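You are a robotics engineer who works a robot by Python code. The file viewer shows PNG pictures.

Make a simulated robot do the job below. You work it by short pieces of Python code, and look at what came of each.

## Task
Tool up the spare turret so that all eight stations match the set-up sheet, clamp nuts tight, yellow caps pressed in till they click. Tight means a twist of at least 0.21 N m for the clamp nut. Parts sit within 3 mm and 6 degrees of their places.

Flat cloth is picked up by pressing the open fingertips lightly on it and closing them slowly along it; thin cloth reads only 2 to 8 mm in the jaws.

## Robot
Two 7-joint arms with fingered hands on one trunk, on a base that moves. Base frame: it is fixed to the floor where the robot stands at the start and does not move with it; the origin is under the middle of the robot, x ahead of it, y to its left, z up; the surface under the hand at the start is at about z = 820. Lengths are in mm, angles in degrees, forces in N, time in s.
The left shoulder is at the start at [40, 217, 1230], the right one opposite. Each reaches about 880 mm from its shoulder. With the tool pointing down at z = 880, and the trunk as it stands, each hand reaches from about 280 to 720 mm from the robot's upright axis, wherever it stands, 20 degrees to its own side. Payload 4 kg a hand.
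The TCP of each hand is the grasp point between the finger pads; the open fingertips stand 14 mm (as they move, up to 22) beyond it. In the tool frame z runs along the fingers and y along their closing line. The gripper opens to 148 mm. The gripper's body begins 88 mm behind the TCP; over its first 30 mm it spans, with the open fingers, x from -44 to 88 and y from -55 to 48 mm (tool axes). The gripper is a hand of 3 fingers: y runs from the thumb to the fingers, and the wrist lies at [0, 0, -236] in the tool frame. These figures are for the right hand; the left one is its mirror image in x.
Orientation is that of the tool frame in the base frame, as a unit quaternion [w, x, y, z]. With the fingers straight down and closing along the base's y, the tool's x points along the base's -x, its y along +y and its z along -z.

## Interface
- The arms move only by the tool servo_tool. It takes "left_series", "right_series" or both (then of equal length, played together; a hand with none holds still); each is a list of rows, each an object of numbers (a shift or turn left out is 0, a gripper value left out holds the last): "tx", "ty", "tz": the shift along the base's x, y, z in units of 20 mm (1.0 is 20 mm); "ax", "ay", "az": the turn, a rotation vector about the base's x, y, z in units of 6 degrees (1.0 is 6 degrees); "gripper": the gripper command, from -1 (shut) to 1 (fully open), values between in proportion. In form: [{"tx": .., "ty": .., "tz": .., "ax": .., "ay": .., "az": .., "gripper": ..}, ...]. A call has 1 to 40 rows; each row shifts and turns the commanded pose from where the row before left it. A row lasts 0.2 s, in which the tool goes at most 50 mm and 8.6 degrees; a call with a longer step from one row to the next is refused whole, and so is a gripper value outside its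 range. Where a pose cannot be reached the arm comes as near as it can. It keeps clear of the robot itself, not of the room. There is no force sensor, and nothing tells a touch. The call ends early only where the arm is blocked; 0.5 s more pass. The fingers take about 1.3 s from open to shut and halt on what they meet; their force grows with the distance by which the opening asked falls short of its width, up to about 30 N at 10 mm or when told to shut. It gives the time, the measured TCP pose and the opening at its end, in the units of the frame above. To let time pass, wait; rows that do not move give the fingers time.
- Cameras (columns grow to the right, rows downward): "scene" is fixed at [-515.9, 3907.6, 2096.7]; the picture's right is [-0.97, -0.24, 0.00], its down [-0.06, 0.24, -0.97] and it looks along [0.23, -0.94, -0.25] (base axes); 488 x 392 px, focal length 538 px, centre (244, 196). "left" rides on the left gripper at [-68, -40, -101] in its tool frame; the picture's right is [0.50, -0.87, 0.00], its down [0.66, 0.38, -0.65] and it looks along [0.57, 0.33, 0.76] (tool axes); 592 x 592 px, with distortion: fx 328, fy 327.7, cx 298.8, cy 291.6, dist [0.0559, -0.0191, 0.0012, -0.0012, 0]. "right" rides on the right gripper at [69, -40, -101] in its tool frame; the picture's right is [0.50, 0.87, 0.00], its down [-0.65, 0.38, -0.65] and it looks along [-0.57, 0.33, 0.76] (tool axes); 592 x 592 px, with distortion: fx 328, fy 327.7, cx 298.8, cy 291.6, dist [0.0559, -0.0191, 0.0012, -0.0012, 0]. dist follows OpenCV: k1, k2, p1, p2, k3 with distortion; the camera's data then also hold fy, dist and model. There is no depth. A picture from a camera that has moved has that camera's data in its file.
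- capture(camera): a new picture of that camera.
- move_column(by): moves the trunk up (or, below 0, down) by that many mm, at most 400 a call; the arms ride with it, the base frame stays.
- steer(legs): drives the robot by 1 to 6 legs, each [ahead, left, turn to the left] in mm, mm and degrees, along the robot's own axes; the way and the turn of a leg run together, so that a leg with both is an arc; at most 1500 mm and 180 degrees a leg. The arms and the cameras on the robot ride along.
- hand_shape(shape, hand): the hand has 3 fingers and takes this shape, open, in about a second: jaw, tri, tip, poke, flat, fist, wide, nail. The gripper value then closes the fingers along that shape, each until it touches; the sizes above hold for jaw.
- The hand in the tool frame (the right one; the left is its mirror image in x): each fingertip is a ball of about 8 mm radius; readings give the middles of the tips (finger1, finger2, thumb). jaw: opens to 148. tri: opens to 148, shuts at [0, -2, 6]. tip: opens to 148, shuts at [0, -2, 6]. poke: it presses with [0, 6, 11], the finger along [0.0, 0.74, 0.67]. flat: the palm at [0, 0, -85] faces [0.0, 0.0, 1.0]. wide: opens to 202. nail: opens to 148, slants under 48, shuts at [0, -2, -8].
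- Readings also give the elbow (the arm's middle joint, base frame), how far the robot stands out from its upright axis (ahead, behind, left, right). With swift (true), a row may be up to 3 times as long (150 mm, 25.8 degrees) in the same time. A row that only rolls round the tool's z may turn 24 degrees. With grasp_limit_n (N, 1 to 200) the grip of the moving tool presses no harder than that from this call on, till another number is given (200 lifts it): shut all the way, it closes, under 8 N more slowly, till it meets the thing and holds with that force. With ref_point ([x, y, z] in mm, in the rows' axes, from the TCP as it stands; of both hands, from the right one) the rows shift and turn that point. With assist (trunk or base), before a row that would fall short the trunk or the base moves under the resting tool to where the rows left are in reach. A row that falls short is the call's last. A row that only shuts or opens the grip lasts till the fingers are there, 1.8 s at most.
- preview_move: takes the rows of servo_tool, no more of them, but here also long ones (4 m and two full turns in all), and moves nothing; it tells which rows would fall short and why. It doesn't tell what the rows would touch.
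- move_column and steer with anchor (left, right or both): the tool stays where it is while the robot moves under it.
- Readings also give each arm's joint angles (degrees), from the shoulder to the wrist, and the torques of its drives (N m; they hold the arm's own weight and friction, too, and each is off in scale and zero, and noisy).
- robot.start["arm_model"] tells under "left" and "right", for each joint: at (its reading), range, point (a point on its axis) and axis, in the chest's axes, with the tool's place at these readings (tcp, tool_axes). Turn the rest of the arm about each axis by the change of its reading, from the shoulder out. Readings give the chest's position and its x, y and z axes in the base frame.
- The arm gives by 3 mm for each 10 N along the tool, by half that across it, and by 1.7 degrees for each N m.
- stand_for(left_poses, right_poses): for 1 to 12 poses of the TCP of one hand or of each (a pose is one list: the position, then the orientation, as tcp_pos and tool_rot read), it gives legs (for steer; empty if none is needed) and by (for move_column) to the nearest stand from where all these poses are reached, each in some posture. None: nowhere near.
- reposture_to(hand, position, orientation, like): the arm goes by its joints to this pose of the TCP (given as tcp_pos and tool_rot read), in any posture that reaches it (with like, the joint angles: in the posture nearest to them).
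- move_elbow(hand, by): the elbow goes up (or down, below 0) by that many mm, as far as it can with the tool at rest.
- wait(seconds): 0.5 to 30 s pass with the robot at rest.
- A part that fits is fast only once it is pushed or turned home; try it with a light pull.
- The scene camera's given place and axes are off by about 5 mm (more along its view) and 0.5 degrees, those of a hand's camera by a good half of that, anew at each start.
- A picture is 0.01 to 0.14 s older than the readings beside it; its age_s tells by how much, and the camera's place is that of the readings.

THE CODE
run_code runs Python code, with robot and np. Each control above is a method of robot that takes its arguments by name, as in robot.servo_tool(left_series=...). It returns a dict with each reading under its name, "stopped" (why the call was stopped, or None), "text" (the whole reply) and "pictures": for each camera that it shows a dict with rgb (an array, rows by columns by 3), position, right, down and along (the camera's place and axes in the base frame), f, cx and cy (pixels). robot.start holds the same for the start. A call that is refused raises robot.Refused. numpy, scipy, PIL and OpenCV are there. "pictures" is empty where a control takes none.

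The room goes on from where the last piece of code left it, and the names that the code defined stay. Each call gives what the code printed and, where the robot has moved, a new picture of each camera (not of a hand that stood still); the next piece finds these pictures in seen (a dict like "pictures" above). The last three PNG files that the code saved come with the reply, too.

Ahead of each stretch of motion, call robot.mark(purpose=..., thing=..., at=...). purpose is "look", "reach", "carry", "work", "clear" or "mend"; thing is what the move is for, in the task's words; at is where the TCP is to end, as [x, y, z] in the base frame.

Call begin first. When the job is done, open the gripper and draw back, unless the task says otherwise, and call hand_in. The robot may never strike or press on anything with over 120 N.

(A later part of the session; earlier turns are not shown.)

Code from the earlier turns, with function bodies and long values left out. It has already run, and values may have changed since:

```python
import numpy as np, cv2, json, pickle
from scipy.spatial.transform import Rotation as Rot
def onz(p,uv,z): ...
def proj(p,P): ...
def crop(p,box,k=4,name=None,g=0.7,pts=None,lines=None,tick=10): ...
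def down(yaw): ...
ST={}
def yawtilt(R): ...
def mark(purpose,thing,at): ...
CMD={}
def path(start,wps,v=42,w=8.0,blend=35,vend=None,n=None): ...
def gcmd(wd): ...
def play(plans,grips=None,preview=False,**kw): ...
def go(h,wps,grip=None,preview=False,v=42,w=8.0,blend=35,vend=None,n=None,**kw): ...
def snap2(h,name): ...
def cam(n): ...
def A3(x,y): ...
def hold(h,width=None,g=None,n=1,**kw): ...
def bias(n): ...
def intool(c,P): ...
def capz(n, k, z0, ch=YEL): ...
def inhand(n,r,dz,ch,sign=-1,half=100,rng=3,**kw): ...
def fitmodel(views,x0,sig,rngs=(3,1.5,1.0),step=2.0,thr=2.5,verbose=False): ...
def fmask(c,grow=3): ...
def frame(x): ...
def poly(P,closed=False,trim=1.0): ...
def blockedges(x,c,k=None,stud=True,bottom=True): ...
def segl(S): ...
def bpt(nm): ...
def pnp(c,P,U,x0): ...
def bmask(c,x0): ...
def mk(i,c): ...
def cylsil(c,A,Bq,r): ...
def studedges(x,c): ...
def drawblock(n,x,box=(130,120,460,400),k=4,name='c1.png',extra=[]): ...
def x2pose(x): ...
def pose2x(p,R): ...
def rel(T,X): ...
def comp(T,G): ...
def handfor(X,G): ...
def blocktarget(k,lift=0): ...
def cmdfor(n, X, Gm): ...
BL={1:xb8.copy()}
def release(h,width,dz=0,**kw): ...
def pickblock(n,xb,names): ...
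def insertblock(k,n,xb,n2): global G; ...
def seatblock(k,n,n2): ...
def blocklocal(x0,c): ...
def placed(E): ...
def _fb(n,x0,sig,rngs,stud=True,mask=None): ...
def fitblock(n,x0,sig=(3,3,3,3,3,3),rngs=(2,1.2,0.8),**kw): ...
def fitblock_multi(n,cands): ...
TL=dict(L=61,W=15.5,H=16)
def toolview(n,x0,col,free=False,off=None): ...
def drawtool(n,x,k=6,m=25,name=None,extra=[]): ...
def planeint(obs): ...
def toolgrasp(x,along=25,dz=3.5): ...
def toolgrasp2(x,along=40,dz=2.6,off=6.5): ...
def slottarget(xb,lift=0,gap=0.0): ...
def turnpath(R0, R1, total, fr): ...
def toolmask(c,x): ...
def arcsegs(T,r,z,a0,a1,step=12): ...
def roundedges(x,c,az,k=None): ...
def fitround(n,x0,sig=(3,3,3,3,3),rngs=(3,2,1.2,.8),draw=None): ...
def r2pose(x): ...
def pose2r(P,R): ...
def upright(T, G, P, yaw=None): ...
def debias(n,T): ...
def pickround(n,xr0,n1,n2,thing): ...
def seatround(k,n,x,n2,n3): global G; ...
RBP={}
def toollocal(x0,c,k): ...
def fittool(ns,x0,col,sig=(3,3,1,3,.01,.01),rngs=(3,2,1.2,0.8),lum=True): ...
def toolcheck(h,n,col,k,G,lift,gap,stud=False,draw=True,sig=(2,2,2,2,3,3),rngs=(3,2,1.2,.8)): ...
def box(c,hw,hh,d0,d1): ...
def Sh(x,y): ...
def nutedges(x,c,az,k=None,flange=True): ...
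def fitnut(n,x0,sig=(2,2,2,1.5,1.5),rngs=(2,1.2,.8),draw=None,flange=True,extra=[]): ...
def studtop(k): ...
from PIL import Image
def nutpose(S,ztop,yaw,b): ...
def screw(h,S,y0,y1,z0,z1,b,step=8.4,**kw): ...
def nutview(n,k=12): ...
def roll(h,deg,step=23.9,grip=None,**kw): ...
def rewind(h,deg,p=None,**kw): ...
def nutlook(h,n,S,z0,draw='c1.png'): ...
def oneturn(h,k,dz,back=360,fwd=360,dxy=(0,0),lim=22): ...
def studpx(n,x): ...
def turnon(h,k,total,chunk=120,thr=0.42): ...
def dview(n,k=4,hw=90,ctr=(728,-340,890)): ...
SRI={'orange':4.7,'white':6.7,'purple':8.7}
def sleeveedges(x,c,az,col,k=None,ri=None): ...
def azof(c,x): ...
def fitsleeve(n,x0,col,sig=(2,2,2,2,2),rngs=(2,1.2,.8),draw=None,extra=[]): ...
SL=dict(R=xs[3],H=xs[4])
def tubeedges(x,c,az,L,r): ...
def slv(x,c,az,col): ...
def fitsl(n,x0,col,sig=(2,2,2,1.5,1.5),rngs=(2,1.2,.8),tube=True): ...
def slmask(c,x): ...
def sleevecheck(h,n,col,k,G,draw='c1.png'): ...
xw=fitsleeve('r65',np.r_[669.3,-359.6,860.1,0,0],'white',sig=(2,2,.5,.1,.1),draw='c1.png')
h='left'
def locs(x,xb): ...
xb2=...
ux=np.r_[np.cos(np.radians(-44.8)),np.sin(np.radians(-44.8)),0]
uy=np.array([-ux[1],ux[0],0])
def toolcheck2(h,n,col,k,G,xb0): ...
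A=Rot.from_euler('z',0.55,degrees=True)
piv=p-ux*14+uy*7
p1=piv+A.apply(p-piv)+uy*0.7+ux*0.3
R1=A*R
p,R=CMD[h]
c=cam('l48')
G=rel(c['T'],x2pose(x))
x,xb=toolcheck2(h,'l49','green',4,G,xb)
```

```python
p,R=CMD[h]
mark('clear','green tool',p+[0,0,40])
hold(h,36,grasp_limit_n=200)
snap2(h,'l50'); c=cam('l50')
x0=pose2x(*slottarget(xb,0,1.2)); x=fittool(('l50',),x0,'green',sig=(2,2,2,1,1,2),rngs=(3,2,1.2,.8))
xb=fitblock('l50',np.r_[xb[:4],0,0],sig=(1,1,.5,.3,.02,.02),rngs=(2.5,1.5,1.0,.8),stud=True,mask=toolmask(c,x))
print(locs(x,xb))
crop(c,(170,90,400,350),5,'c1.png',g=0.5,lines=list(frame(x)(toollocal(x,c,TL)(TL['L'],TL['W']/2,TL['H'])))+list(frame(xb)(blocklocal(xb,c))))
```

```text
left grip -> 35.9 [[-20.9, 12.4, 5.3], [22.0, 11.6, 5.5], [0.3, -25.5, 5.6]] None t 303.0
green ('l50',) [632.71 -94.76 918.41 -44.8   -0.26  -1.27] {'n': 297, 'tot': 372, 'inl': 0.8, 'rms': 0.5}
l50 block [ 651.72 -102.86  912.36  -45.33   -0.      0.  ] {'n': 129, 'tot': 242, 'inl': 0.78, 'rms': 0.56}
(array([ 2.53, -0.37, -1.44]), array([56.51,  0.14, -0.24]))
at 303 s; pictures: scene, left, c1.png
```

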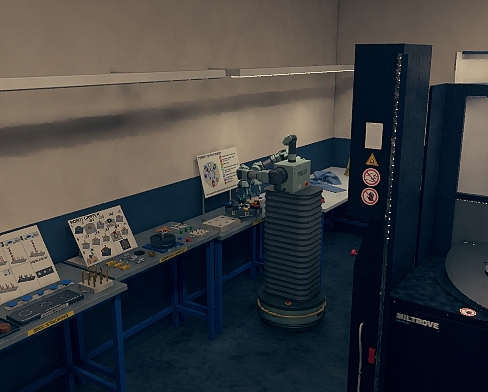

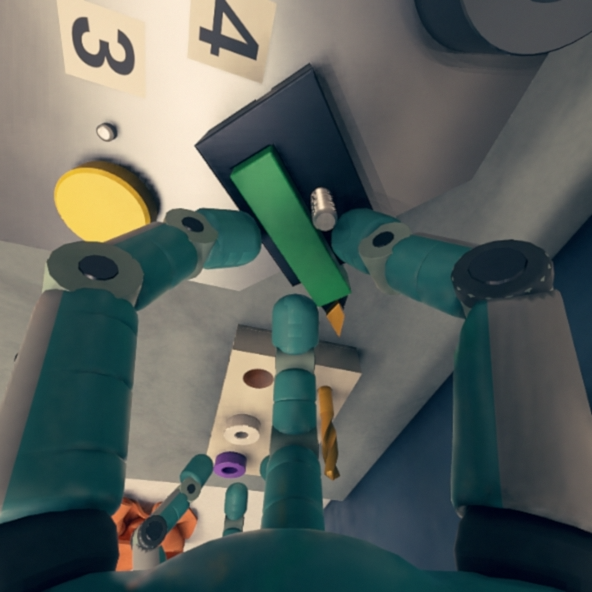

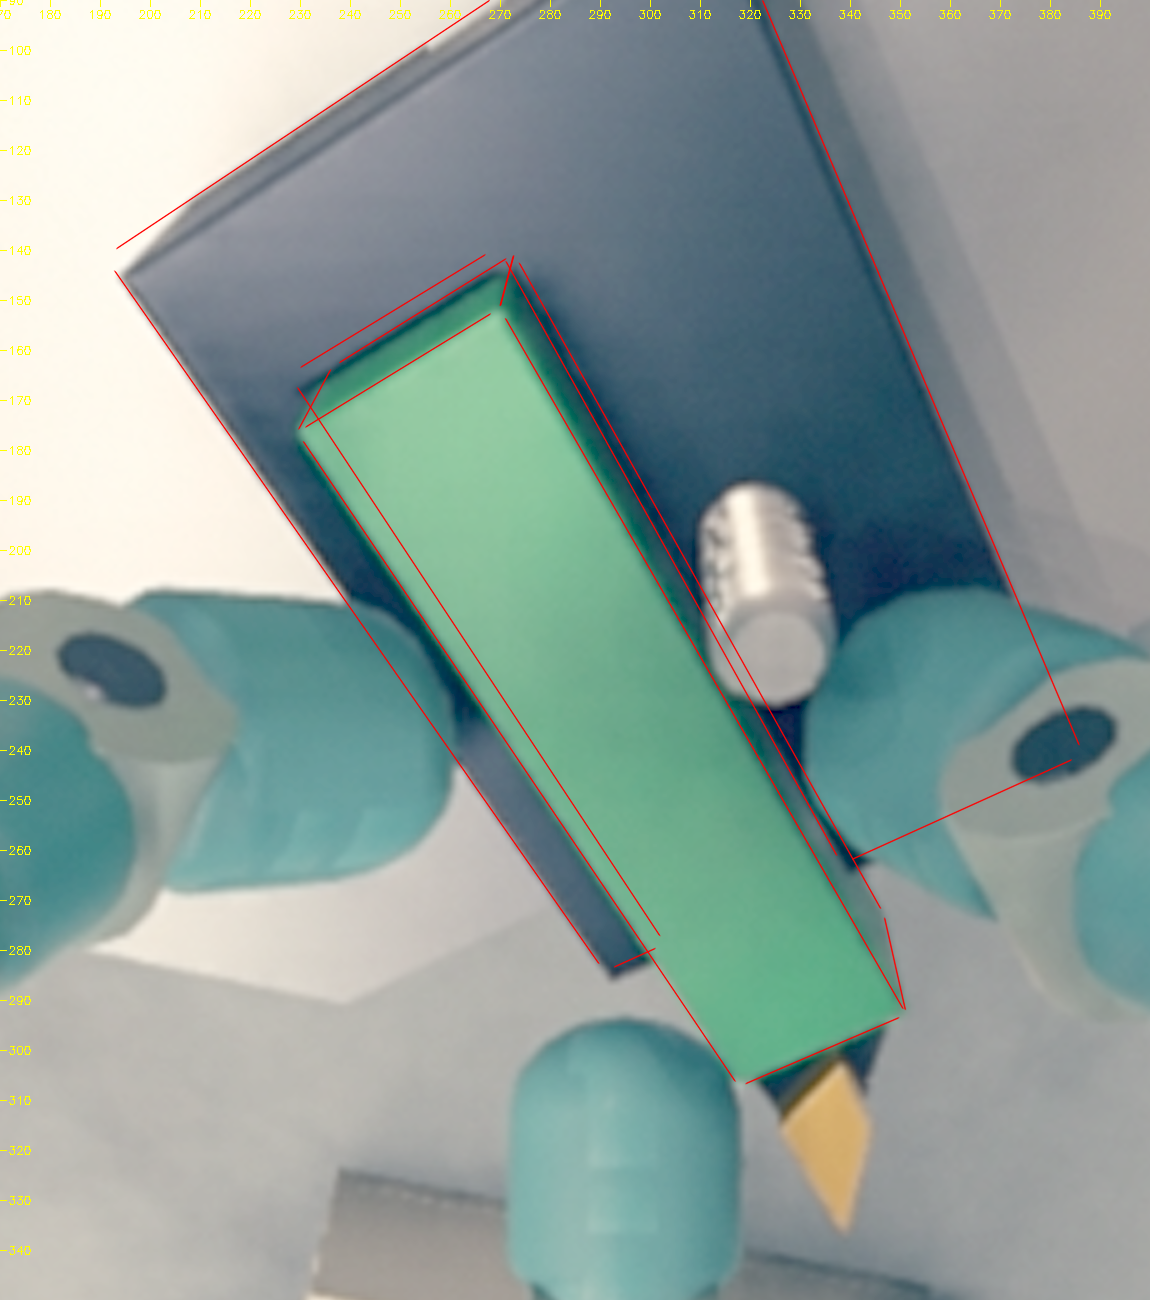

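```python
xb3=fitblock('l50',np.r_[xb[:3]+ux*1.3,-45.2,0,0],sig=(1,1,.5,.3,.02,.02),rngs=(1.0,.8),stud=True,mask=toolmask(c,x))
x3=fittool(('l50',),pose2x(*slottarget(xb3,0,1.0)),'green',sig=(2,2,.3,1,.05,.05),rngs=(1.5,1.2,.8))
print(locs(x3,xb3))
crop(c,(185,110,305,215),10,'c1.png',g=0.5,lines=list(frame(x3)(toollocal(x3,c,TL)(TL['L'],TL['W']/2,TL['H'])))+list(frame(xb3)(blocklocal(xb3,c))))
crop(c,(215,130,295,190),14,'c2.png',g=0.5)
```

```text
l50 block [ 652.69 -103.97  912.17  -45.38   -0.      0.  ] {'n': 185, 'tot': 297, 'inl': 0.81, 'rms': 0.51}
green ('l50',) [632.95 -94.33 919.88 -45.22   0.01  -0.03] {'n': 299, 'tot': 372, 'inl': 0.8, 'rms': 0.55}
(array([0.58, 0.24, 0.21]), array([54.58,  0.39,  0.24]))
at 303 s; pictures: c1.png, c2.png
```

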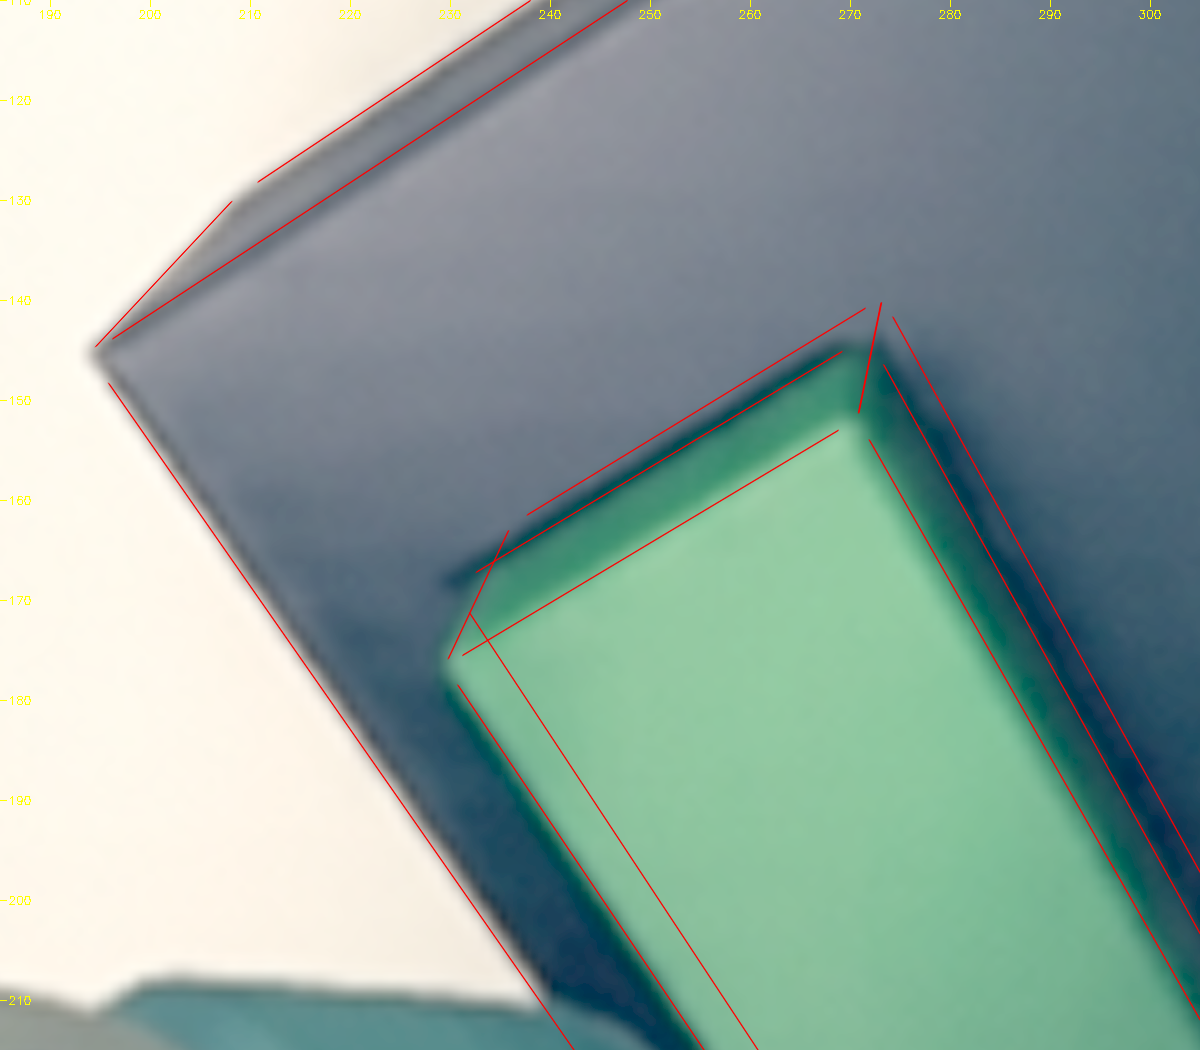

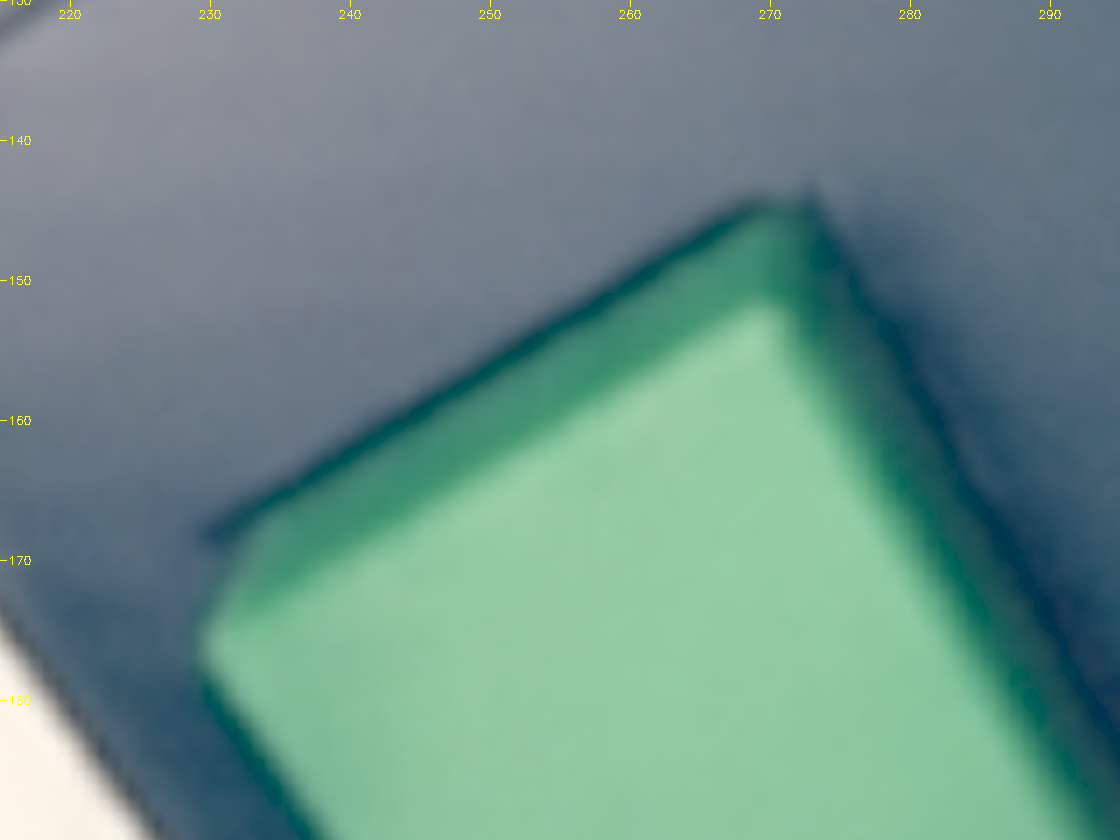

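```python
BL[4]=np.r_[652.9,-103.7,912.1,-45.3,0,0]
V=[]; x0=np.array([724,293,834.7,0,0])
for n in ['l28','l30','l34','l36','l21']:
    try: print(np.round(fitnut(n,x0,sig=(4,4,.1,.05,.05),rngs=(4,2,1.2,.8))[:3],1))
    except Exception as e: print(n,e)
names=['a_l','a_r']+['r%d'%i for i in range(1,66)]+['l%d'%i for i in range(1,51)]
P=np.array([[757.5,245,990.]])
for n in names:
    try: c=cam(n)
    except Exception as e: continue
    u=proj(c,P); ok=(u[:,0]>10)&(u[:,0]<582)&(u[:,1]>10)&(u[:,1]<560)
    if ok.any(): print(n,np.round(c['position']),np.round(u[ok]).tolist())
```

```text
l28 nut [721.27 292.68 834.7    0.     0.  ] {'n': 23, 'tot': 138, 'inl': 0.65, 'rms': 0.69} tool [  65.15 -124.19  102.12]
[721.3 292.7 834.7]
l30 nut [721.76 292.59 834.7    0.     0.  ] {'n': 21, 'tot': 138, 'inl': 0.76, 'rms': 0.61} tool [  66.14 -123.73  106.75]
[721.8 292.6 834.7]
l34 nut [722.87 292.21 834.7    0.    -0.  ] {'n': 26, 'tot': 138, 'inl': 0.73, 'rms': 0.64} tool [179.34  43.13 103.43]
[722.9 292.2 834.7]
l36 nut [723.73 293.84 834.7   -0.    -0.  ] {'n': 37, 'tot': 138, 'inl': 0.7, 'rms': 0.72} tool [182.57  43.5  105.66]
[723.7 293.8 834.7]
l21 nut [727.78 294.69 834.71   0.    -0.  ] {'n': 59, 'tot': 138, 'inl': 0.59, 'rms': 0.71} tool [22.44 90.29 62.6 ]
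[727.8 294.7 834.7]
a_r [ 503. -298. 1288.] [[506.0, 400.0]]
l18 [ 665.  -32. 1050.] [[47.0, 512.0]]
l19 [ 657.  -39. 1014.] [[20.0, 556.0]]
at 303 s; pictures: none, as the robot has not moved
```

```python
def sheetpt(Y,z): return np.array([757.5+0.223*(z-990),Y,z])
L=[np.array([sheetpt(-293,990),sheetpt(245,990),sheetpt(245,1380),sheetpt(-293,1380),sheetpt(-293,990)])]
def dense(P,n=20): return np.vstack([np.linspace(a,b,n) for a,b in zip(P[:-1],P[1:])])
L=[dense(L[0])]
ims=[]
for n in ['a_r','a_l','l18','l19']:
    try:
        c=cam(n); ims.append(cv2.resize(crop(c,(0,0,592,592),1,None,g=0.6,lines=L,tick=50),(740,740)))
    except Exception as e: print(n,e); ims.append(np.zeros((740,740,3),np.uint8))
Image.fromarray(np.vstack([np.hstack(ims[:2]),np.hstack(ims[2:])])).save('c1.png')
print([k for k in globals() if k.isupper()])
```

```text
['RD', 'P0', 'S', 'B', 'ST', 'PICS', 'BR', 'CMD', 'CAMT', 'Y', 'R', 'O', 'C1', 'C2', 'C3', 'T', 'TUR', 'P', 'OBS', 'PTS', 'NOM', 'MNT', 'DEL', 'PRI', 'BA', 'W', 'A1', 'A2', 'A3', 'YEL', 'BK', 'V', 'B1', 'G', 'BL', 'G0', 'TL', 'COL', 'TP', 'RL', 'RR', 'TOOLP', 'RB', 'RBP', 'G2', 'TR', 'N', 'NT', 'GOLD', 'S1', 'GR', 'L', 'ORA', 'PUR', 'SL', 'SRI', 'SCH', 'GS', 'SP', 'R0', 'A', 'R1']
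at 303 s; pictures: c1.png
```

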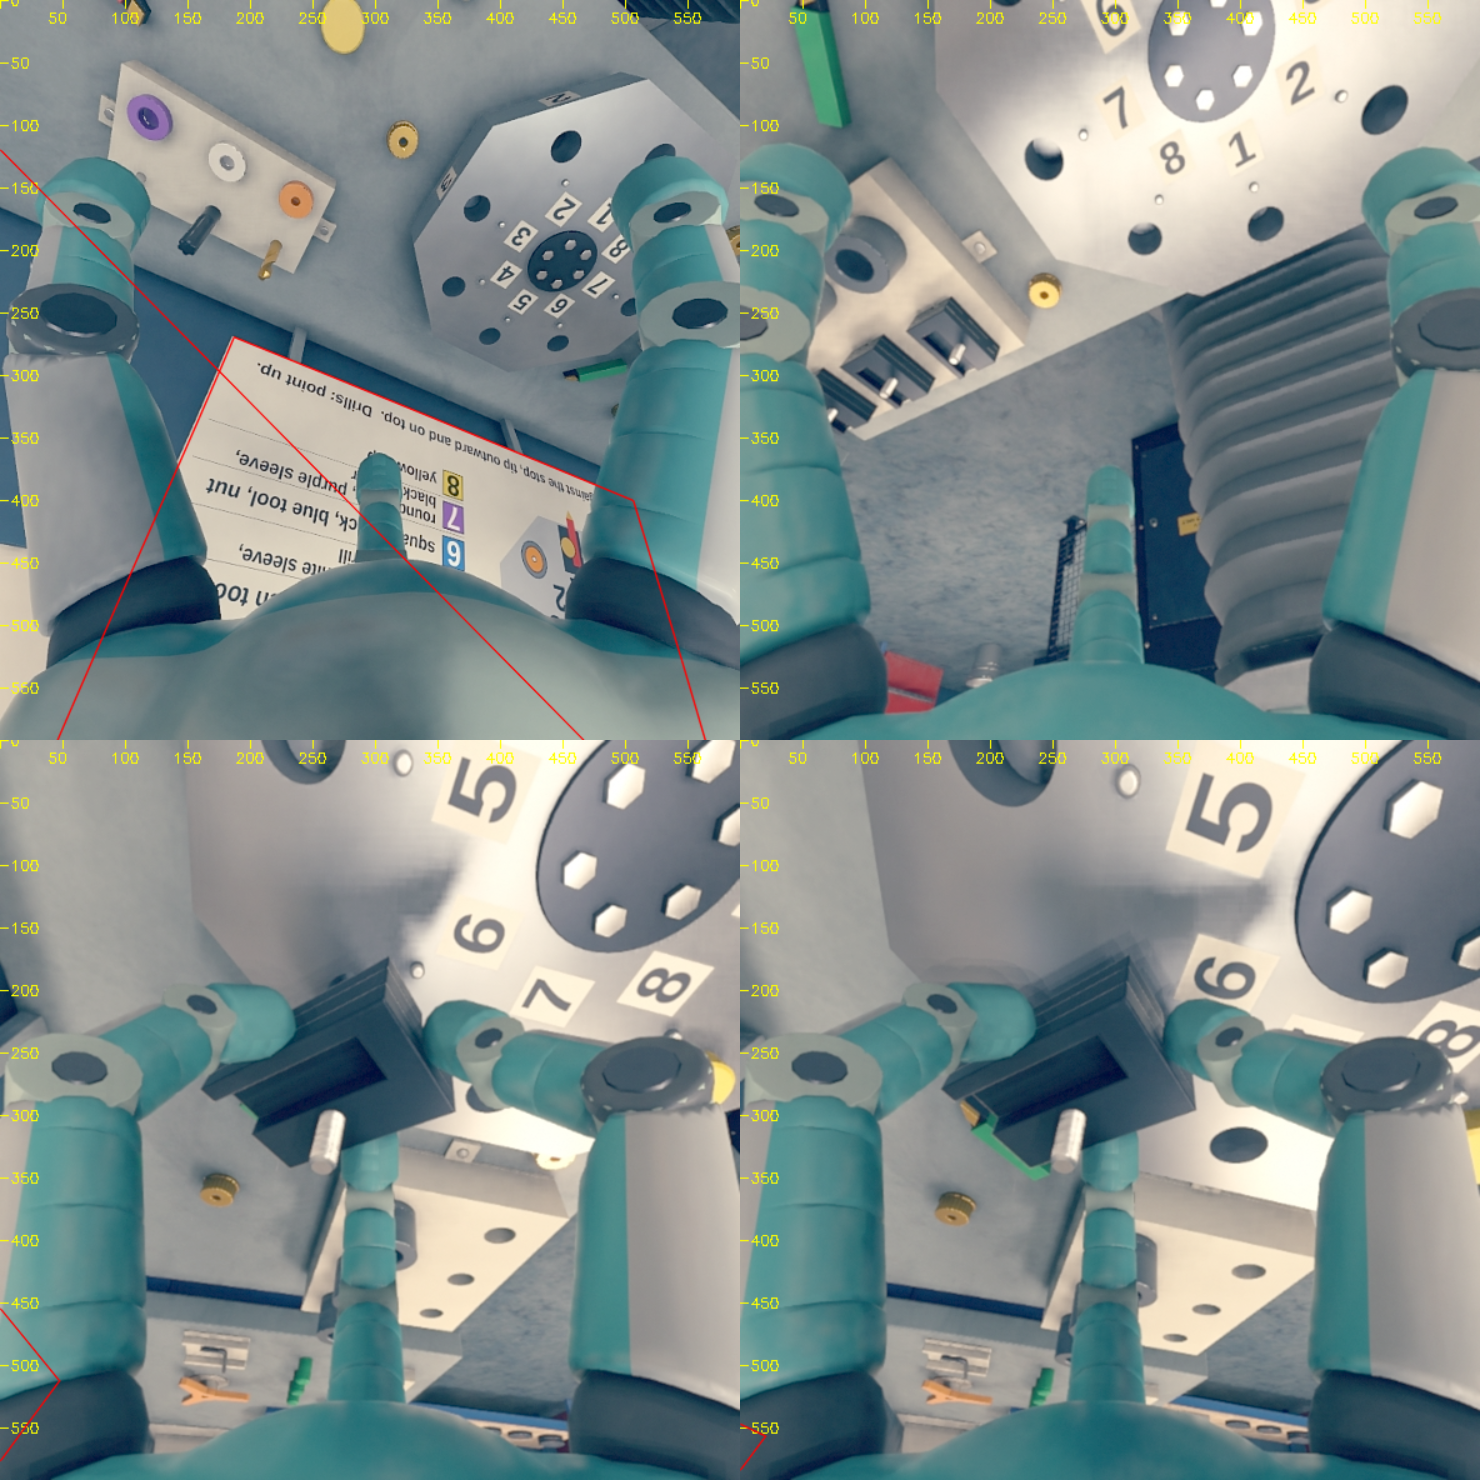

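```python
edge=np.linspace(sheetpt(-293,990),sheetpt(245,990),200); side=np.linspace(sheetpt(-293,990),sheetpt(-293,1300),100)
def vis(c,P):
    u=proj(c,P); return P[(u[:,0]>0)&(u[:,0]<592)&(u[:,1]>0)&(u[:,1]<592)]
names=['a_r']+['r%d'%i for i in range(1,66)]+['l%d'%i for i in range(1,51)]
for n in names:
    try: c=cam(n)
    except Exception: continue
    v=vis(c,edge)
    if len(v): u=proj(c,v); print(n,np.round(c['position']),np.round(u[0]),np.round(u[-1]),np.round(v[[0,-1],1]))
ims=[crop(cam(n),(352,352,592,592),3,None,g=0.7,lines=[vis(cam(n),edge),vis(cam(n),side)] if len(vis(cam(n),side))>1 else [vis(cam(n),edge)],tick=20) for n in ['l45','l31']]
Image.fromarray(np.hstack(ims)).save('c1.png')
```

```text
a_r [ 503. -298. 1288.] [187. 269.] [506. 400.] [-293.  245.]
r1 [ 410. -245. 1178.] [392. 411.] [589. 369.] [-293. -109.]
r4 [ 500. -159. 1056.] [  3. 515.] [589. 557.] [-263.  142.]
r6 [ 499. -159. 1031.] [  2. 571.] [476. 592.] [-250.   31.]
r8 [ 498. -160. 1024.] [  0. 590.] [ 75. 592.] [-247. -212.]
r26 [ 382.  -40. 1064.] [  2. 543.] [275. 592.] [-90. 137.]
r34 [ 707.  129. 1063.] [492. 583.] [590. 211.] [-293.   77.]
r35 [ 704.  128. 1042.] [514. 591.] [590. 429.] [-206.   15.]
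r36 [ 703.  127. 1038.] [525. 591.] [592. 469.] [-177.   -1.]
r37 [ 704.  127. 1038.] [524. 591.] [590. 468.] [-177.   -1.]
r38 [ 705.  127. 1038.] [522. 592.] [592. 460.] [-179.    4.]
r39 [ 705.  127. 1036.] [524. 591.] [592. 470.] [-169.    2.]
r40 [ 702.  126. 1036.] [530. 591.] [590. 490.] [-169.  -15.]
r44 [ 386.   -7. 1066.] [143. 573.] [588. 537.] [-293.  110.]
r45 [ 383.  -31. 1052.] [  1. 579.] [589. 579.] [-285.  215.]
r46 [ 384.  -31. 1048.] [  0. 585.] [590. 584.] [-282.  213.]
r48 [ 383.  -32. 1046.] [  3. 585.] [592. 584.] [-277.  218.]
r49 [ 384.  -31. 1047.] [  3. 584.] [590. 582.] [-277.  218.]
r50 [ 383.  -31. 1045.] [  2. 589.] [589. 585.] [-277.  215.]
r51 [ 384.  -32. 1045.] [  2. 590.] [592. 585.] [-274.  218.]
r52 [ 384.  -32. 1044.] [ 23. 592.] [589. 592.] [-258.  213.]
r61 [ 477.  -27. 1076.] [535. 533.] [592. 511.] [-293. -236.]
r62 [ 473.  -24. 1073.] [538. 539.] [589. 520.] [-293. -242.]
r63 [ 475.  -26. 1064.] [545. 554.] [589. 539.] [-293. -250.]
r64 [ 474.  -25. 1047.] [557. 579.] [591. 570.] [-293. -261.]
l12 [ 563. -110. 1048.] [  5. 456.] [590. 540.] [-204.  118.]
l13 [ 564. -108. 1014.] [  2. 546.] [379. 591.] [-179.  -17.]
l14 [ 563. -107. 1002.] [  5. 584.] [ 80. 592.] [-171. -144.]
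l18 [ 665.  -32. 1050.] [  1. 456.] [ 47. 512.] [156. 245.]
l19 [ 657.  -39. 1014.] [  0. 547.] [ 20. 556.] [213. 245.]
l20 [ 658.  -39. 1003.] [  1. 580.] [  4. 581.] [240. 245.]
l31 [ 654.   44. 1059.] [201. 552.] [590. 308.] [-293.   29.]
l32 [ 653.   46. 1039.] [194. 583.] [586. 399.] [-293.   15.]
l33 [ 652.   46. 1015.] [304. 591.] [581. 519.] [-128.   -1.]
l34 [ 552.  486. 1036.] [356. 592.] [377. 587.] [221. 245.]
l36 [ 551.  490. 1038.] [344. 592.] [375. 583.] [207. 245.]
l37 [ 463.  -38. 1058.] [444. 565.] [592. 528.] [-293. -166.]
l38 [ 462.  -36. 1037.] [499. 592.] [590. 576.] [-247. -179.]
l45 [ 642.  -60. 1057.] [375. 548.] [587. 385.] [-293. -123.]
l46 [ 639.  -62. 1034.] [420. 591.] [590. 501.] [-261. -150.]
l47 [ 639.  -62. 1032.] [430. 591.] [592. 509.] [-250. -150.]
l48 [ 640.  -62. 1029.] [449. 591.] [587. 525.] [-231. -152.]
l49 [ 638.  -61. 1029.] [453. 591.] [589. 527.] [-231. -152.]
l50 [ 638.  -60. 1029.] [454. 591.] [586. 528.] [-228. -152.]
at 303 s; pictures: c1.png
```

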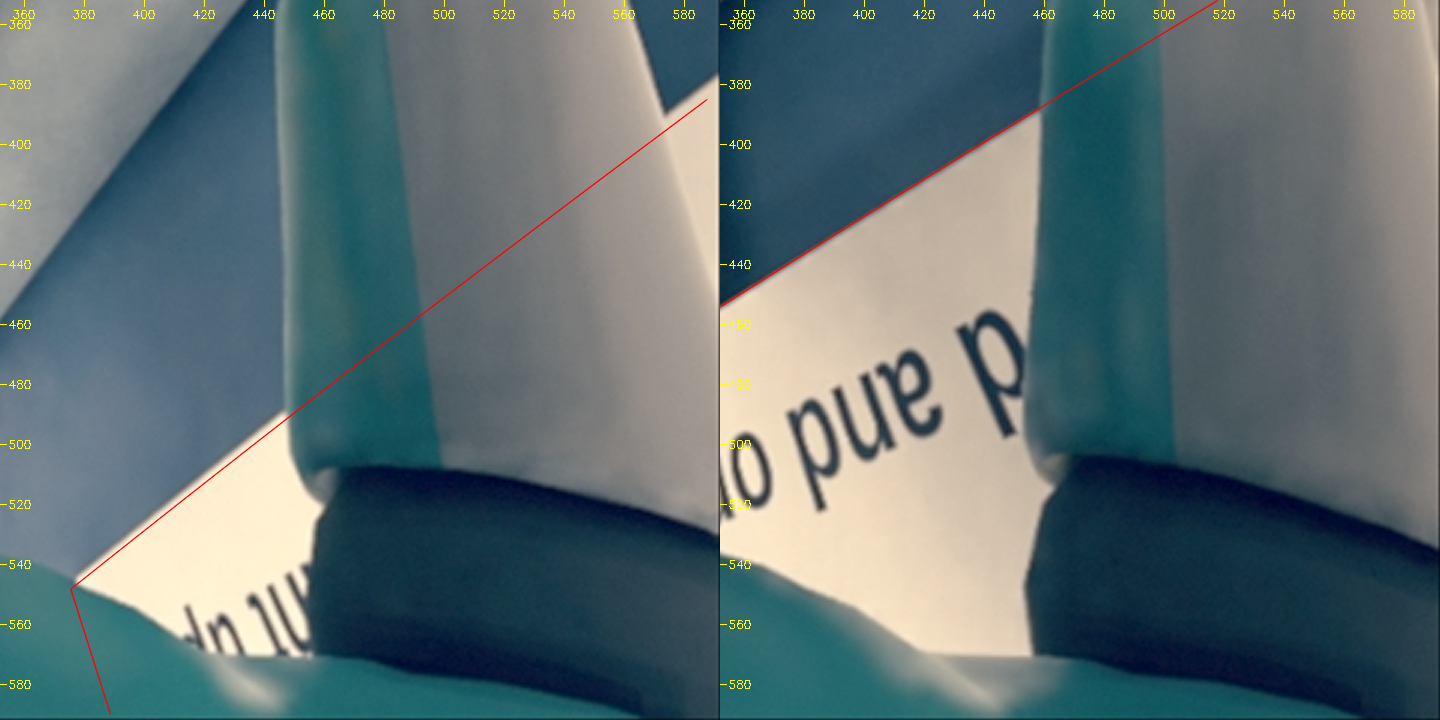

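```python
def handspheres(h,width=40):
    S=[]; sx=1 if h=='right' else -1
    for z in np.arange(-90,-137,-11.5):
        for a in np.arange(0,360,20): S.append((np.array([42*np.cos(np.radians(a)),42*np.sin(np.radians(a)),z]),6))
    for z in np.arange(-150,-237,-17): S.append((np.array([0,0,z]),47))
    S.append((np.array([0,0,-236.]),62))
    u=np.array([0.865*sx,-0.5,0]); v=np.array([0.5*sx,0.865,0])
    for s in(-8,8):
        S.append((u*96.5+v*s+[0,0,-116],10)); S.append((u*78+v*s+[0,0,-104],10)); S.append((u*84+v*s+[0,0,-130],10))
    r=width/2+8
    for a in(-90,30,150):
        u=np.array([np.cos(np.radians(a)),np.sin(np.radians(a)),0]); kn=51+0.13*width
        ch=[(u*r+[0,0,7],8.6),(u*(r+15)+[0,0,-12],11),(u*kn+[0,0,-44],13.5),(u*42+[0,0,-90],14)]
        for (p,ra),(q,rb) in zip(ch,ch[1:]):
            for f in(0,.33,.66,1): S.append((p+(q-p)*f,ra+(rb-ra)*f))
    return np.array([s[0] for s in S]),np.array([s[1] for s in S])
def sheetdist(P):
    w=np.array([0.223,0,1.]); w/=np.linalg.norm(w); nrm=np.array([-w[2],0,w[0]]); d=P-[757.5,0,990]
    a=d@w; b=d@nrm; y=P[:,1]
    return np.linalg.norm(np.c_[np.maximum(0,-a)+np.maximum(0,a-420),np.maximum(0,b)+np.maximum(0,-b-12),np.maximum(0,y-247)+np.maximum(0,-294-y)],axis=1)
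def cyldist(P,c,r,z0,z1): return np.hypot(np.maximum(0,np.linalg.norm(P[:,:2]-c[:2],axis=1)-r),np.maximum(0,P[:,2]-z1)+np.maximum(0,z0-P[:,2]))
def clear(h,poses,width=40,obs={},sub=3):
    C,rr=handspheres(h,width); out={}
    pp=[poses[0]]
    for (p,R),(q,Q) in zip(poses,poses[1:]):
        dv=(Q*R.inv()).as_rotvec()
        pp+=[(p+(q-p)*f,Rot.from_rotvec(dv*f)*R) for f in np.arange(1,sub+1)/sub]
    for p,R in pp:
        W=p+R.apply(C)
        for k,d in [('sheet',sheetdist(W))]+[(k,cyldist(W,np.array(o[0]),*o[1:])) for k,o in obs.items()]:
            m=(d-rr).min()
            if k not in out or m<out[k][0]: out[k]=(round(float(m),1),np.round(p).astype(int).tolist())
    return out
for k in (4,6):
    S=studtop(k); print(k,S,[(y,clear('left',[(np.r_[S[:2],938],down(y))],25)['sheet'][0]) for y in (30,40,50,55,60,70,90)])
h='left'; p,R=CMD[h]
t=np.array([722.5,292.5,877.]); Rn=down(205)
wps=[(p+[0,0,38],None),(np.array([655,150,968.]),down(180)),(np.array([690,285,945.]),down(200)),(t+[-2,0,14],Rn),(t,Rn)]
P=path(CMD[h],wps,blend=22,vend=0.5); print(len(P),clear(h,P,41,obs={'stud4':(studtop(4),4,900,933),'stud6':(studtop(6),4,900,933)}), clear(h,[(t-[0,0,41],Rn)],41))
print(play({h:P},preview=True)['text'][:40])
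```

```text
4 [ 659.99 -100.91  932.4 ] [(30, 5.0), (40, 5.1), (50, 8.0), (55, 10.5), (60, 13.7), (70, 22.0), (90, 30.5)]
6 [654.22  56.85 932.5 ] [(30, 10.6), (40, 10.7), (50, 13.6), (55, 16.1), (60, 19.3), (70, 27.6), (90, 36.2)]
15 {'sheet': (4.6, [690, 270, 941]), 'stud4': (3.8, [655, -129, 925]), 'stud6': (18.6, [655, 31, 966])} {'sheet': (7.1, [722, 292, 836])}
14 rows; every row is in reach
left fingertips at the last pose, as now bent (base frame): [[762.0, 14.0, 874.0], [805.0, 17.0, 873.0], [779.0, 53.0, 873.0]]
every row is in reach
left fingertips at
at 303 s; pictures: scene
```

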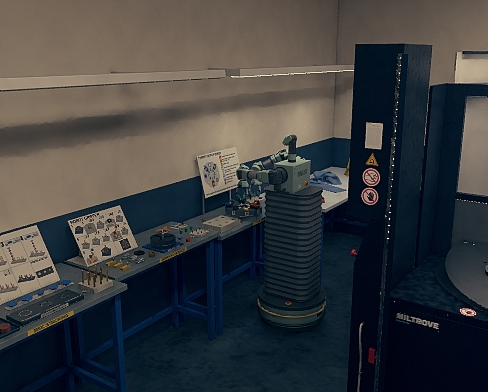

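```python
wps=[(p+[0,0,38],None),(np.array([648,150,968.]),down(180)),(np.array([668,296,945.]),down(203)),(t+[-10,3,16],Rn),(t,Rn)]
P=path(CMD[h],wps,blend=26,vend=0.5); cl=clear(h,P,41); print(len(P),cl)
assert cl['sheet'][0]>6.5
mark('reach','far clamp nut',t)
r=play({h:P},grips={h:[gcmd(36)]*3+[gcmd(42)]*(len(P)-3)})
snap2(h,'l51'); print(bias('l51'),ST['left_joint angles'],ST["left joints allow a turn about the tool's z of"])
xn=fitnut('l51',np.array([723,293,834.7,0,0]),sig=(4,4,.3,.05,.05),rngs=(4,2,1.2,.8),draw='c1.png')
```

```text
16 {'sheet': (9.6, [722, 292, 877])}
left 15 rows -> [723.19 293.33 877.6 ] err [0.69 0.83 0.6 ] [-0.13  0.32  0.27] w 41.4 t 307.2
[0.68 0.25 0.51] [74.0, 34.6, -78.5, 59.3, -134.4, 102.7, 107.0] [280.0, -80.0]
l51 nut [724.28 292.81 834.71   0.    -0.  ] {'n': 30, 'tot': 138, 'inl': 0.9, 'rms': 0.59} tool [ 1.2   0.41 42.79]
at 307 s; pictures: scene, left, c1.png
```

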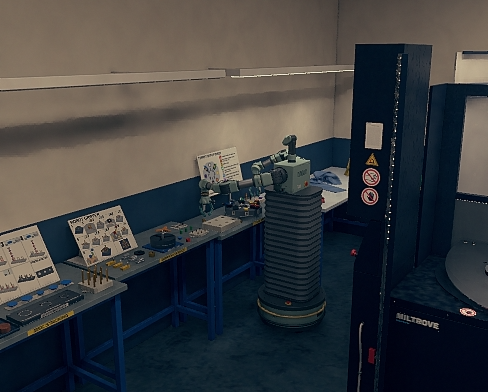

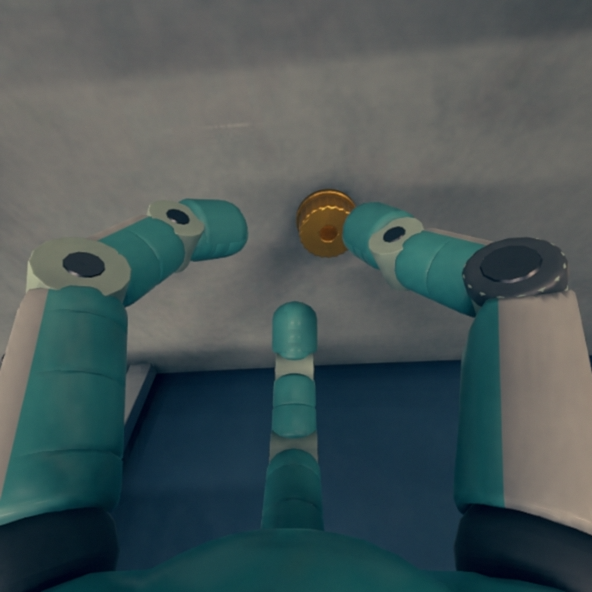

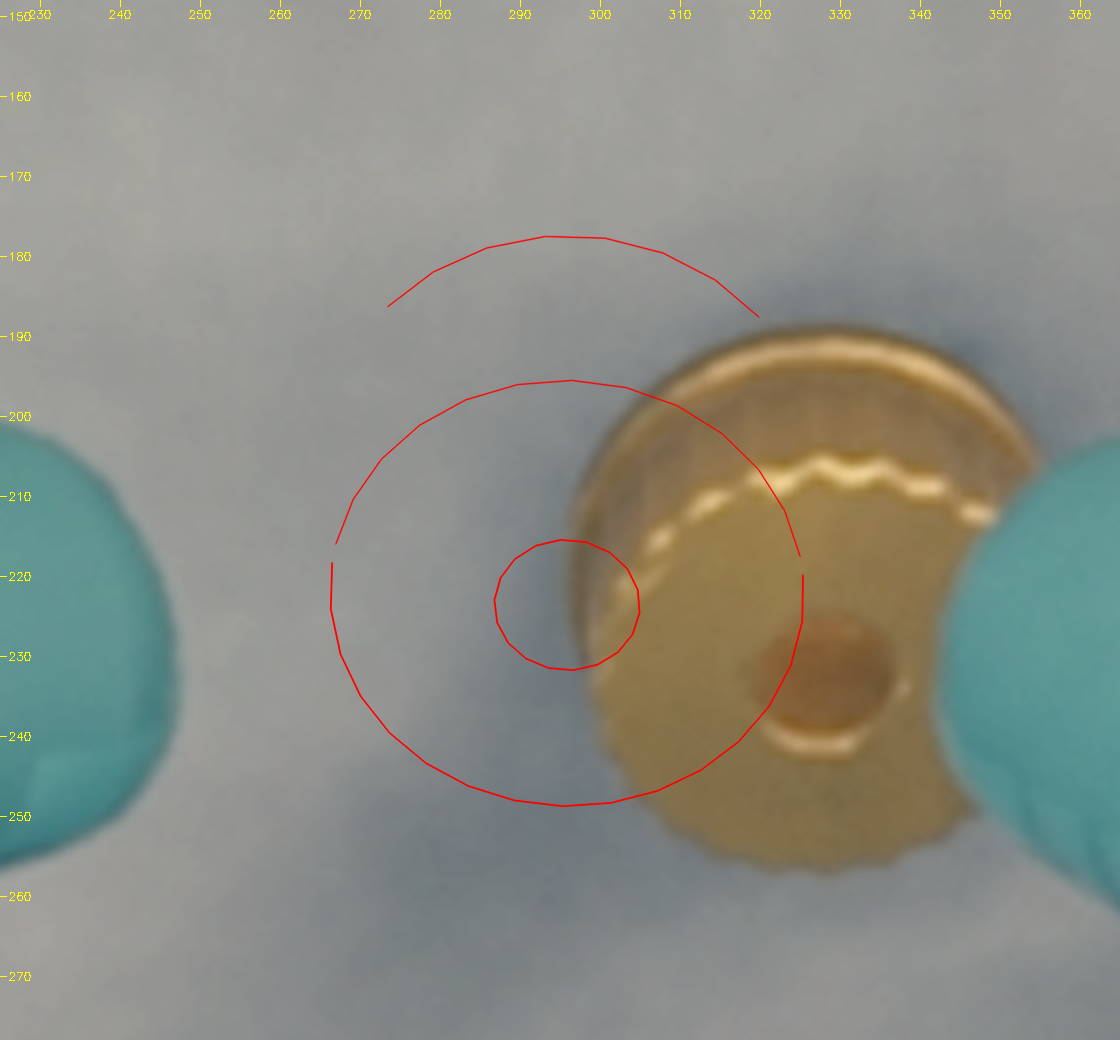

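```python
c=cam('l51'); g=onz(c,(328,232),834.7); print(g)
xn=fitnut('l51',np.r_[g,0,0],sig=(4,4,.5,.05,.05),rngs=(3,2,1.2,.8),draw='c1.png')
for n in ['l34','l36','l18']: fitnut(n,xn,sig=(4,4,.1,.05,.05),rngs=(2,1.2,.8))
xnB=xn.copy()
```

```text
[729.98 308.   834.7 ]
l51 nut [730.41 307.99 834.58  -0.    -0.01] {'n': 108, 'tot': 138, 'inl': 0.85, 'rms': 0.53} tool [ 13.21 -10.72  42.87]
l34 nut [729.86 308.77 834.57  -0.    -0.02] {'n': 134, 'tot': 138, 'inl': 0.9, 'rms': 0.52} tool [177.2   25.28 103.5 ]
l36 nut [730.22 307.5  834.57  -0.    -0.02] {'n': 134, 'tot': 138, 'inl': 0.88, 'rms': 0.54} tool [181.44  28.43 105.72]
l18 nut [730.65 307.24 834.57  -0.    -0.02] {'n': 135, 'tot': 138, 'inl': 0.82, 'rms': 0.52} tool [129.76 235.45 130.57]
at 307 s; pictures: c1.png
```

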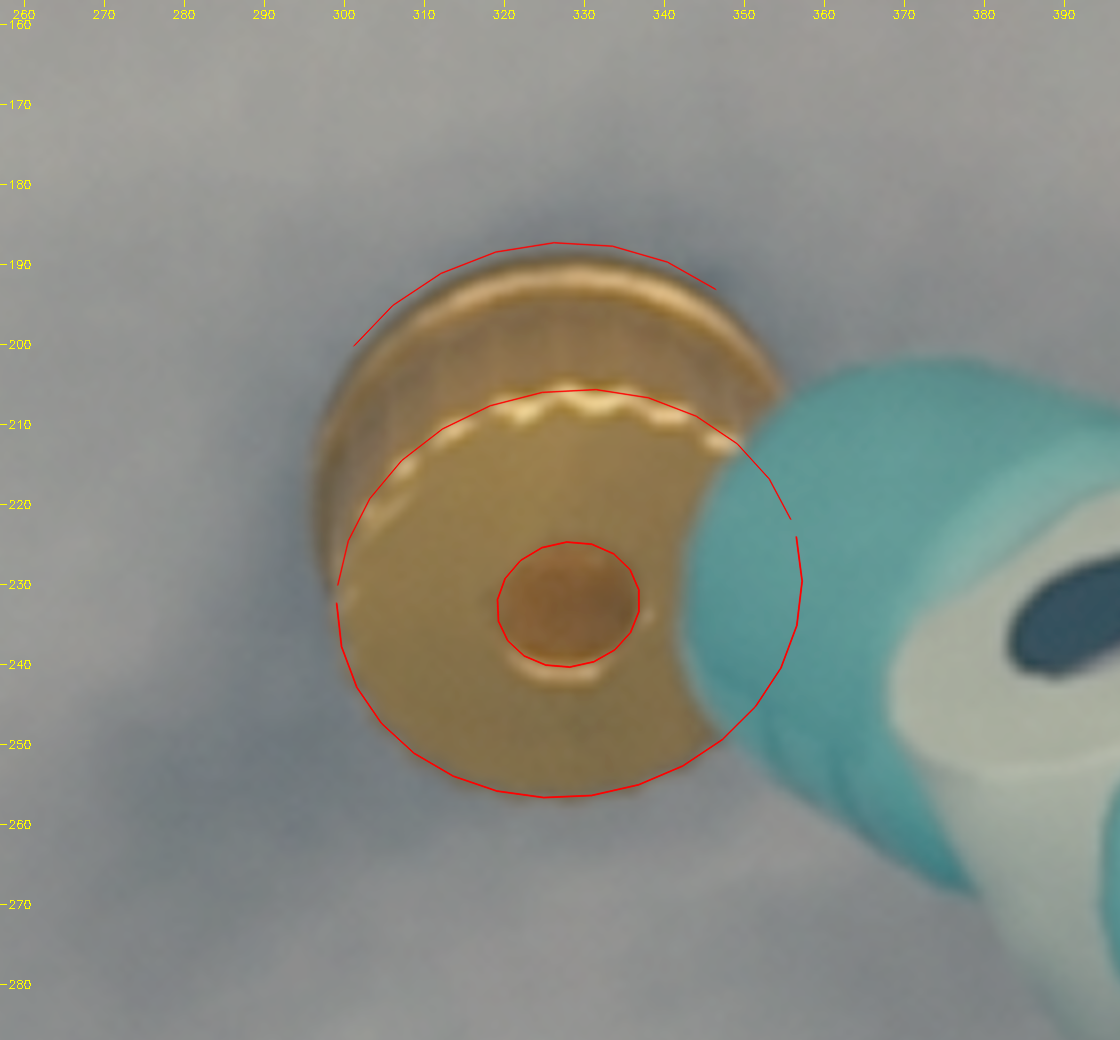

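```python
h='right'
def picksleeve(col,xs,n1,n2,b=(1.3,-1.0)):
    t=np.r_[xs[:2]-np.array(b),862.6]
    mark('reach',col+' sleeve',t)
    go(h,[(t+[0,0,18],None),(t,None)],v=15,blend=6,vend=0.35)
    snap2(h,n1); c=cam(n1); x=fitsl(n1,xs,col,sig=(2,2,2,.1,.1),tube=False); print(bias(n1))
    loc=intool(c,x[:3])
    if np.hypot(*loc[:2])>2.6 or loc[2]>5.0: print('off'); return None
    hold(h,g=-1,grasp_limit_n=18)
    G0=rel(c['T'],r2pose(x)); G0=(np.array([-0.4,-0.3,4.3]),G0[1])
    p=CMD[h][0]; mark('carry',col+' sleeve',p+[0,0,44])
    go(h,[(p+[0,0,12],None),(p+[0,0,44],None)],v=10,blend=0,vend=0.8)
    snap2(h,n2); c=cam(n2); x=fitsl(n2,pose2r(*comp(c['T'],G0)),col,rngs=(3,2,1.2,.8)); print(c['tips'].tolist(),bias(n2))
    crop(c,(245,175,365,310),8,'c1.png',g=0.6,lines=segl(slv(x,c,azof(c,x),col)))
    return rel(c['T'],r2pose(x))
SRI['white']=6.4
GS=picksleeve('white',xw,'r66','r67')
```

```text
right 5 rows -> [ 671.23 -356.85  864.4 ] err [3.1  1.12 1.8 ] [ 0.16 -0.16  0.31] w 44.8 t 308.7
r66 white sleeve [ 668.41 -358.81  859.76   -0.07   -0.03] {'n': 147, 'tot': 154, 'inl': 0.94, 'rms': 0.38} tool [-1.37 -1.1   4.23]
[1.77 0.07 1.4 ]
right grip -> 34.2 [[18.2, 9.7, 5.5], [-21.4, 11.5, 6.5], [0.4, -28.8, 5.9]] None t 309.7
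right 6 rows -> [ 669.56 -358.41  906.3 ] err [ 1.44 -0.44 -0.3 ] [0.08 0.08 0.16] w 33.1 t 311.5
r67 white sleeve [ 665.35 -359.13  902.73   -0.23   -1.15] {'n': 147, 'tot': 190, 'inl': 0.93, 'rms': 0.4} tool [-1.77 -3.07  3.86]
[[16.7, 9.4, 5.7], [-19.1, 11.1, 5.7], [-0.2, -24.4, 5.3]] [ 0.72 -0.54 -0.  ]
at 312 s; pictures: scene, right, c1.png
```

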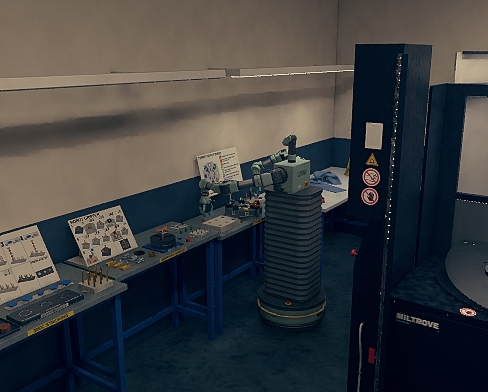

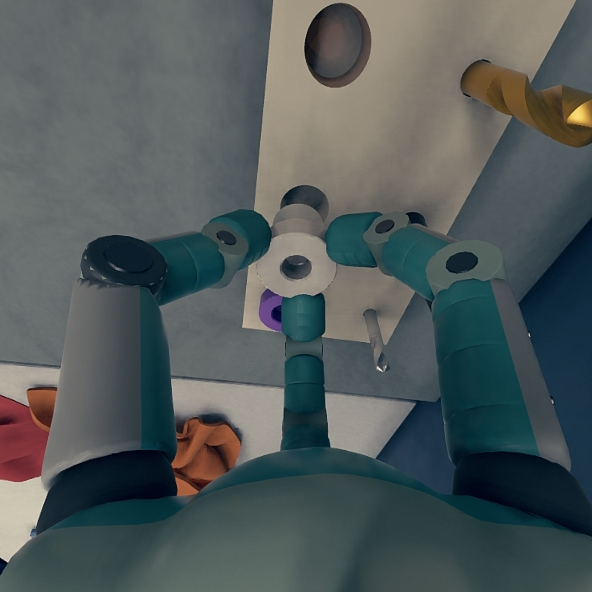

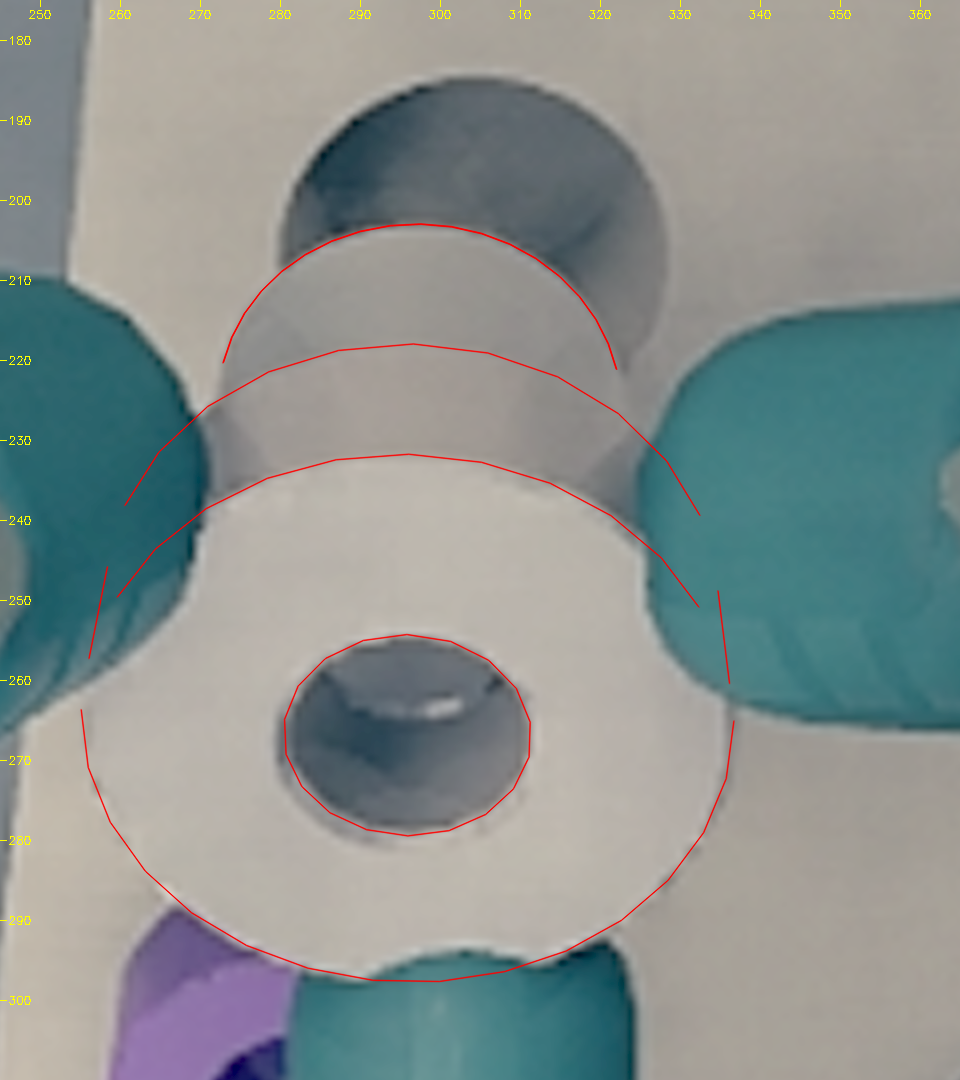

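```python
DR={'gold':((728.5,-288),6.5,848,922),'black':((728.5,-358),8.5,848,935),'silver':((728.5,-428),5,848,898)}
c=cam('r67'); RBP[5]=np.array([690.1,-24.6,924.4])
t,R=upright(c['T'],GS,np.r_[RBP[5][:2],924.4+SL['L']+7],yaw=268); t=t-[1.0,-1.2,0.6]; print(t,yawtilt(R))
wps=[(np.array([662,-335,955.]),None),(np.array([668,-160,986.]),R),(t*[1,1,0]+[-2,-16,984],R),(t,R)]
P=path(CMD[h],wps,v=36,blend=22,vend=0.4); cl=clear(h,P,33,obs=DR); print(len(P),cl, clear(h,[(t-[0,0,31],R)],45))
pv=play({h:P},preview=True)
assert cl['sheet'][0]>10 and 'every row' in pv['text']
mark('carry','white sleeve to station 5',t)
r=play({h:P})
x,xb=sleevecheck(h,'r68','white',5,GS); print(cam('r68')['tips'].tolist(),ST['right_joint angles'])
```

```text
[692.31 -21.74 968.79] (-92.0, array([-1.2, -0. ]))
14 {'sheet': (25.4, [692, -22, 969]), 'gold': (28.7, [668, -358, 907]), 'black': (18.2, [668, -358, 907]), 'silver': (49.5, [668, -358, 907])} {'sheet': (21.8, [692, -22, 938])}
13 rows; every row is in reach
right fingertips at the last pose, as now bent (base frame): [[659.0, -246.0, 964.0], [648.0, -280.0, 964.0], [623.0, -249.0, 965.0]]
right 13 rows -> [695.78 -22.27 967.5 ] err [ 3.47 -0.54 -1.29] [-0.02  0.23  0.4 ] w 33.7 t 315.4
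r68 turret marks ['L3', 'L5']
r68 white sleeve [692.1  -24.59 964.46   0.03   1.18] {'n': 152, 'tot': 193, 'inl': 0.97, 'rms': 0.29} tool [-1.72 -2.35  3.52]
block [689.64 -24.2  925.05  -0.01  -0.02] {'n': 140, 'tot': 234, 'inl': 0.98, 'rms': 0.34} tube end - bore [ 1.76 -0.37  5.21] bias [ 2.28 -1.2  -0.88]
[[15.5, 10.9, 4.7], [-19.1, 11.1, 5.7], [0.0, -23.7, 3.8]] [100.9, 1.6, -118.3, 61.3, -90.0, 85.9, -150.6]
at 315 s; pictures: scene, right, c1.png
```

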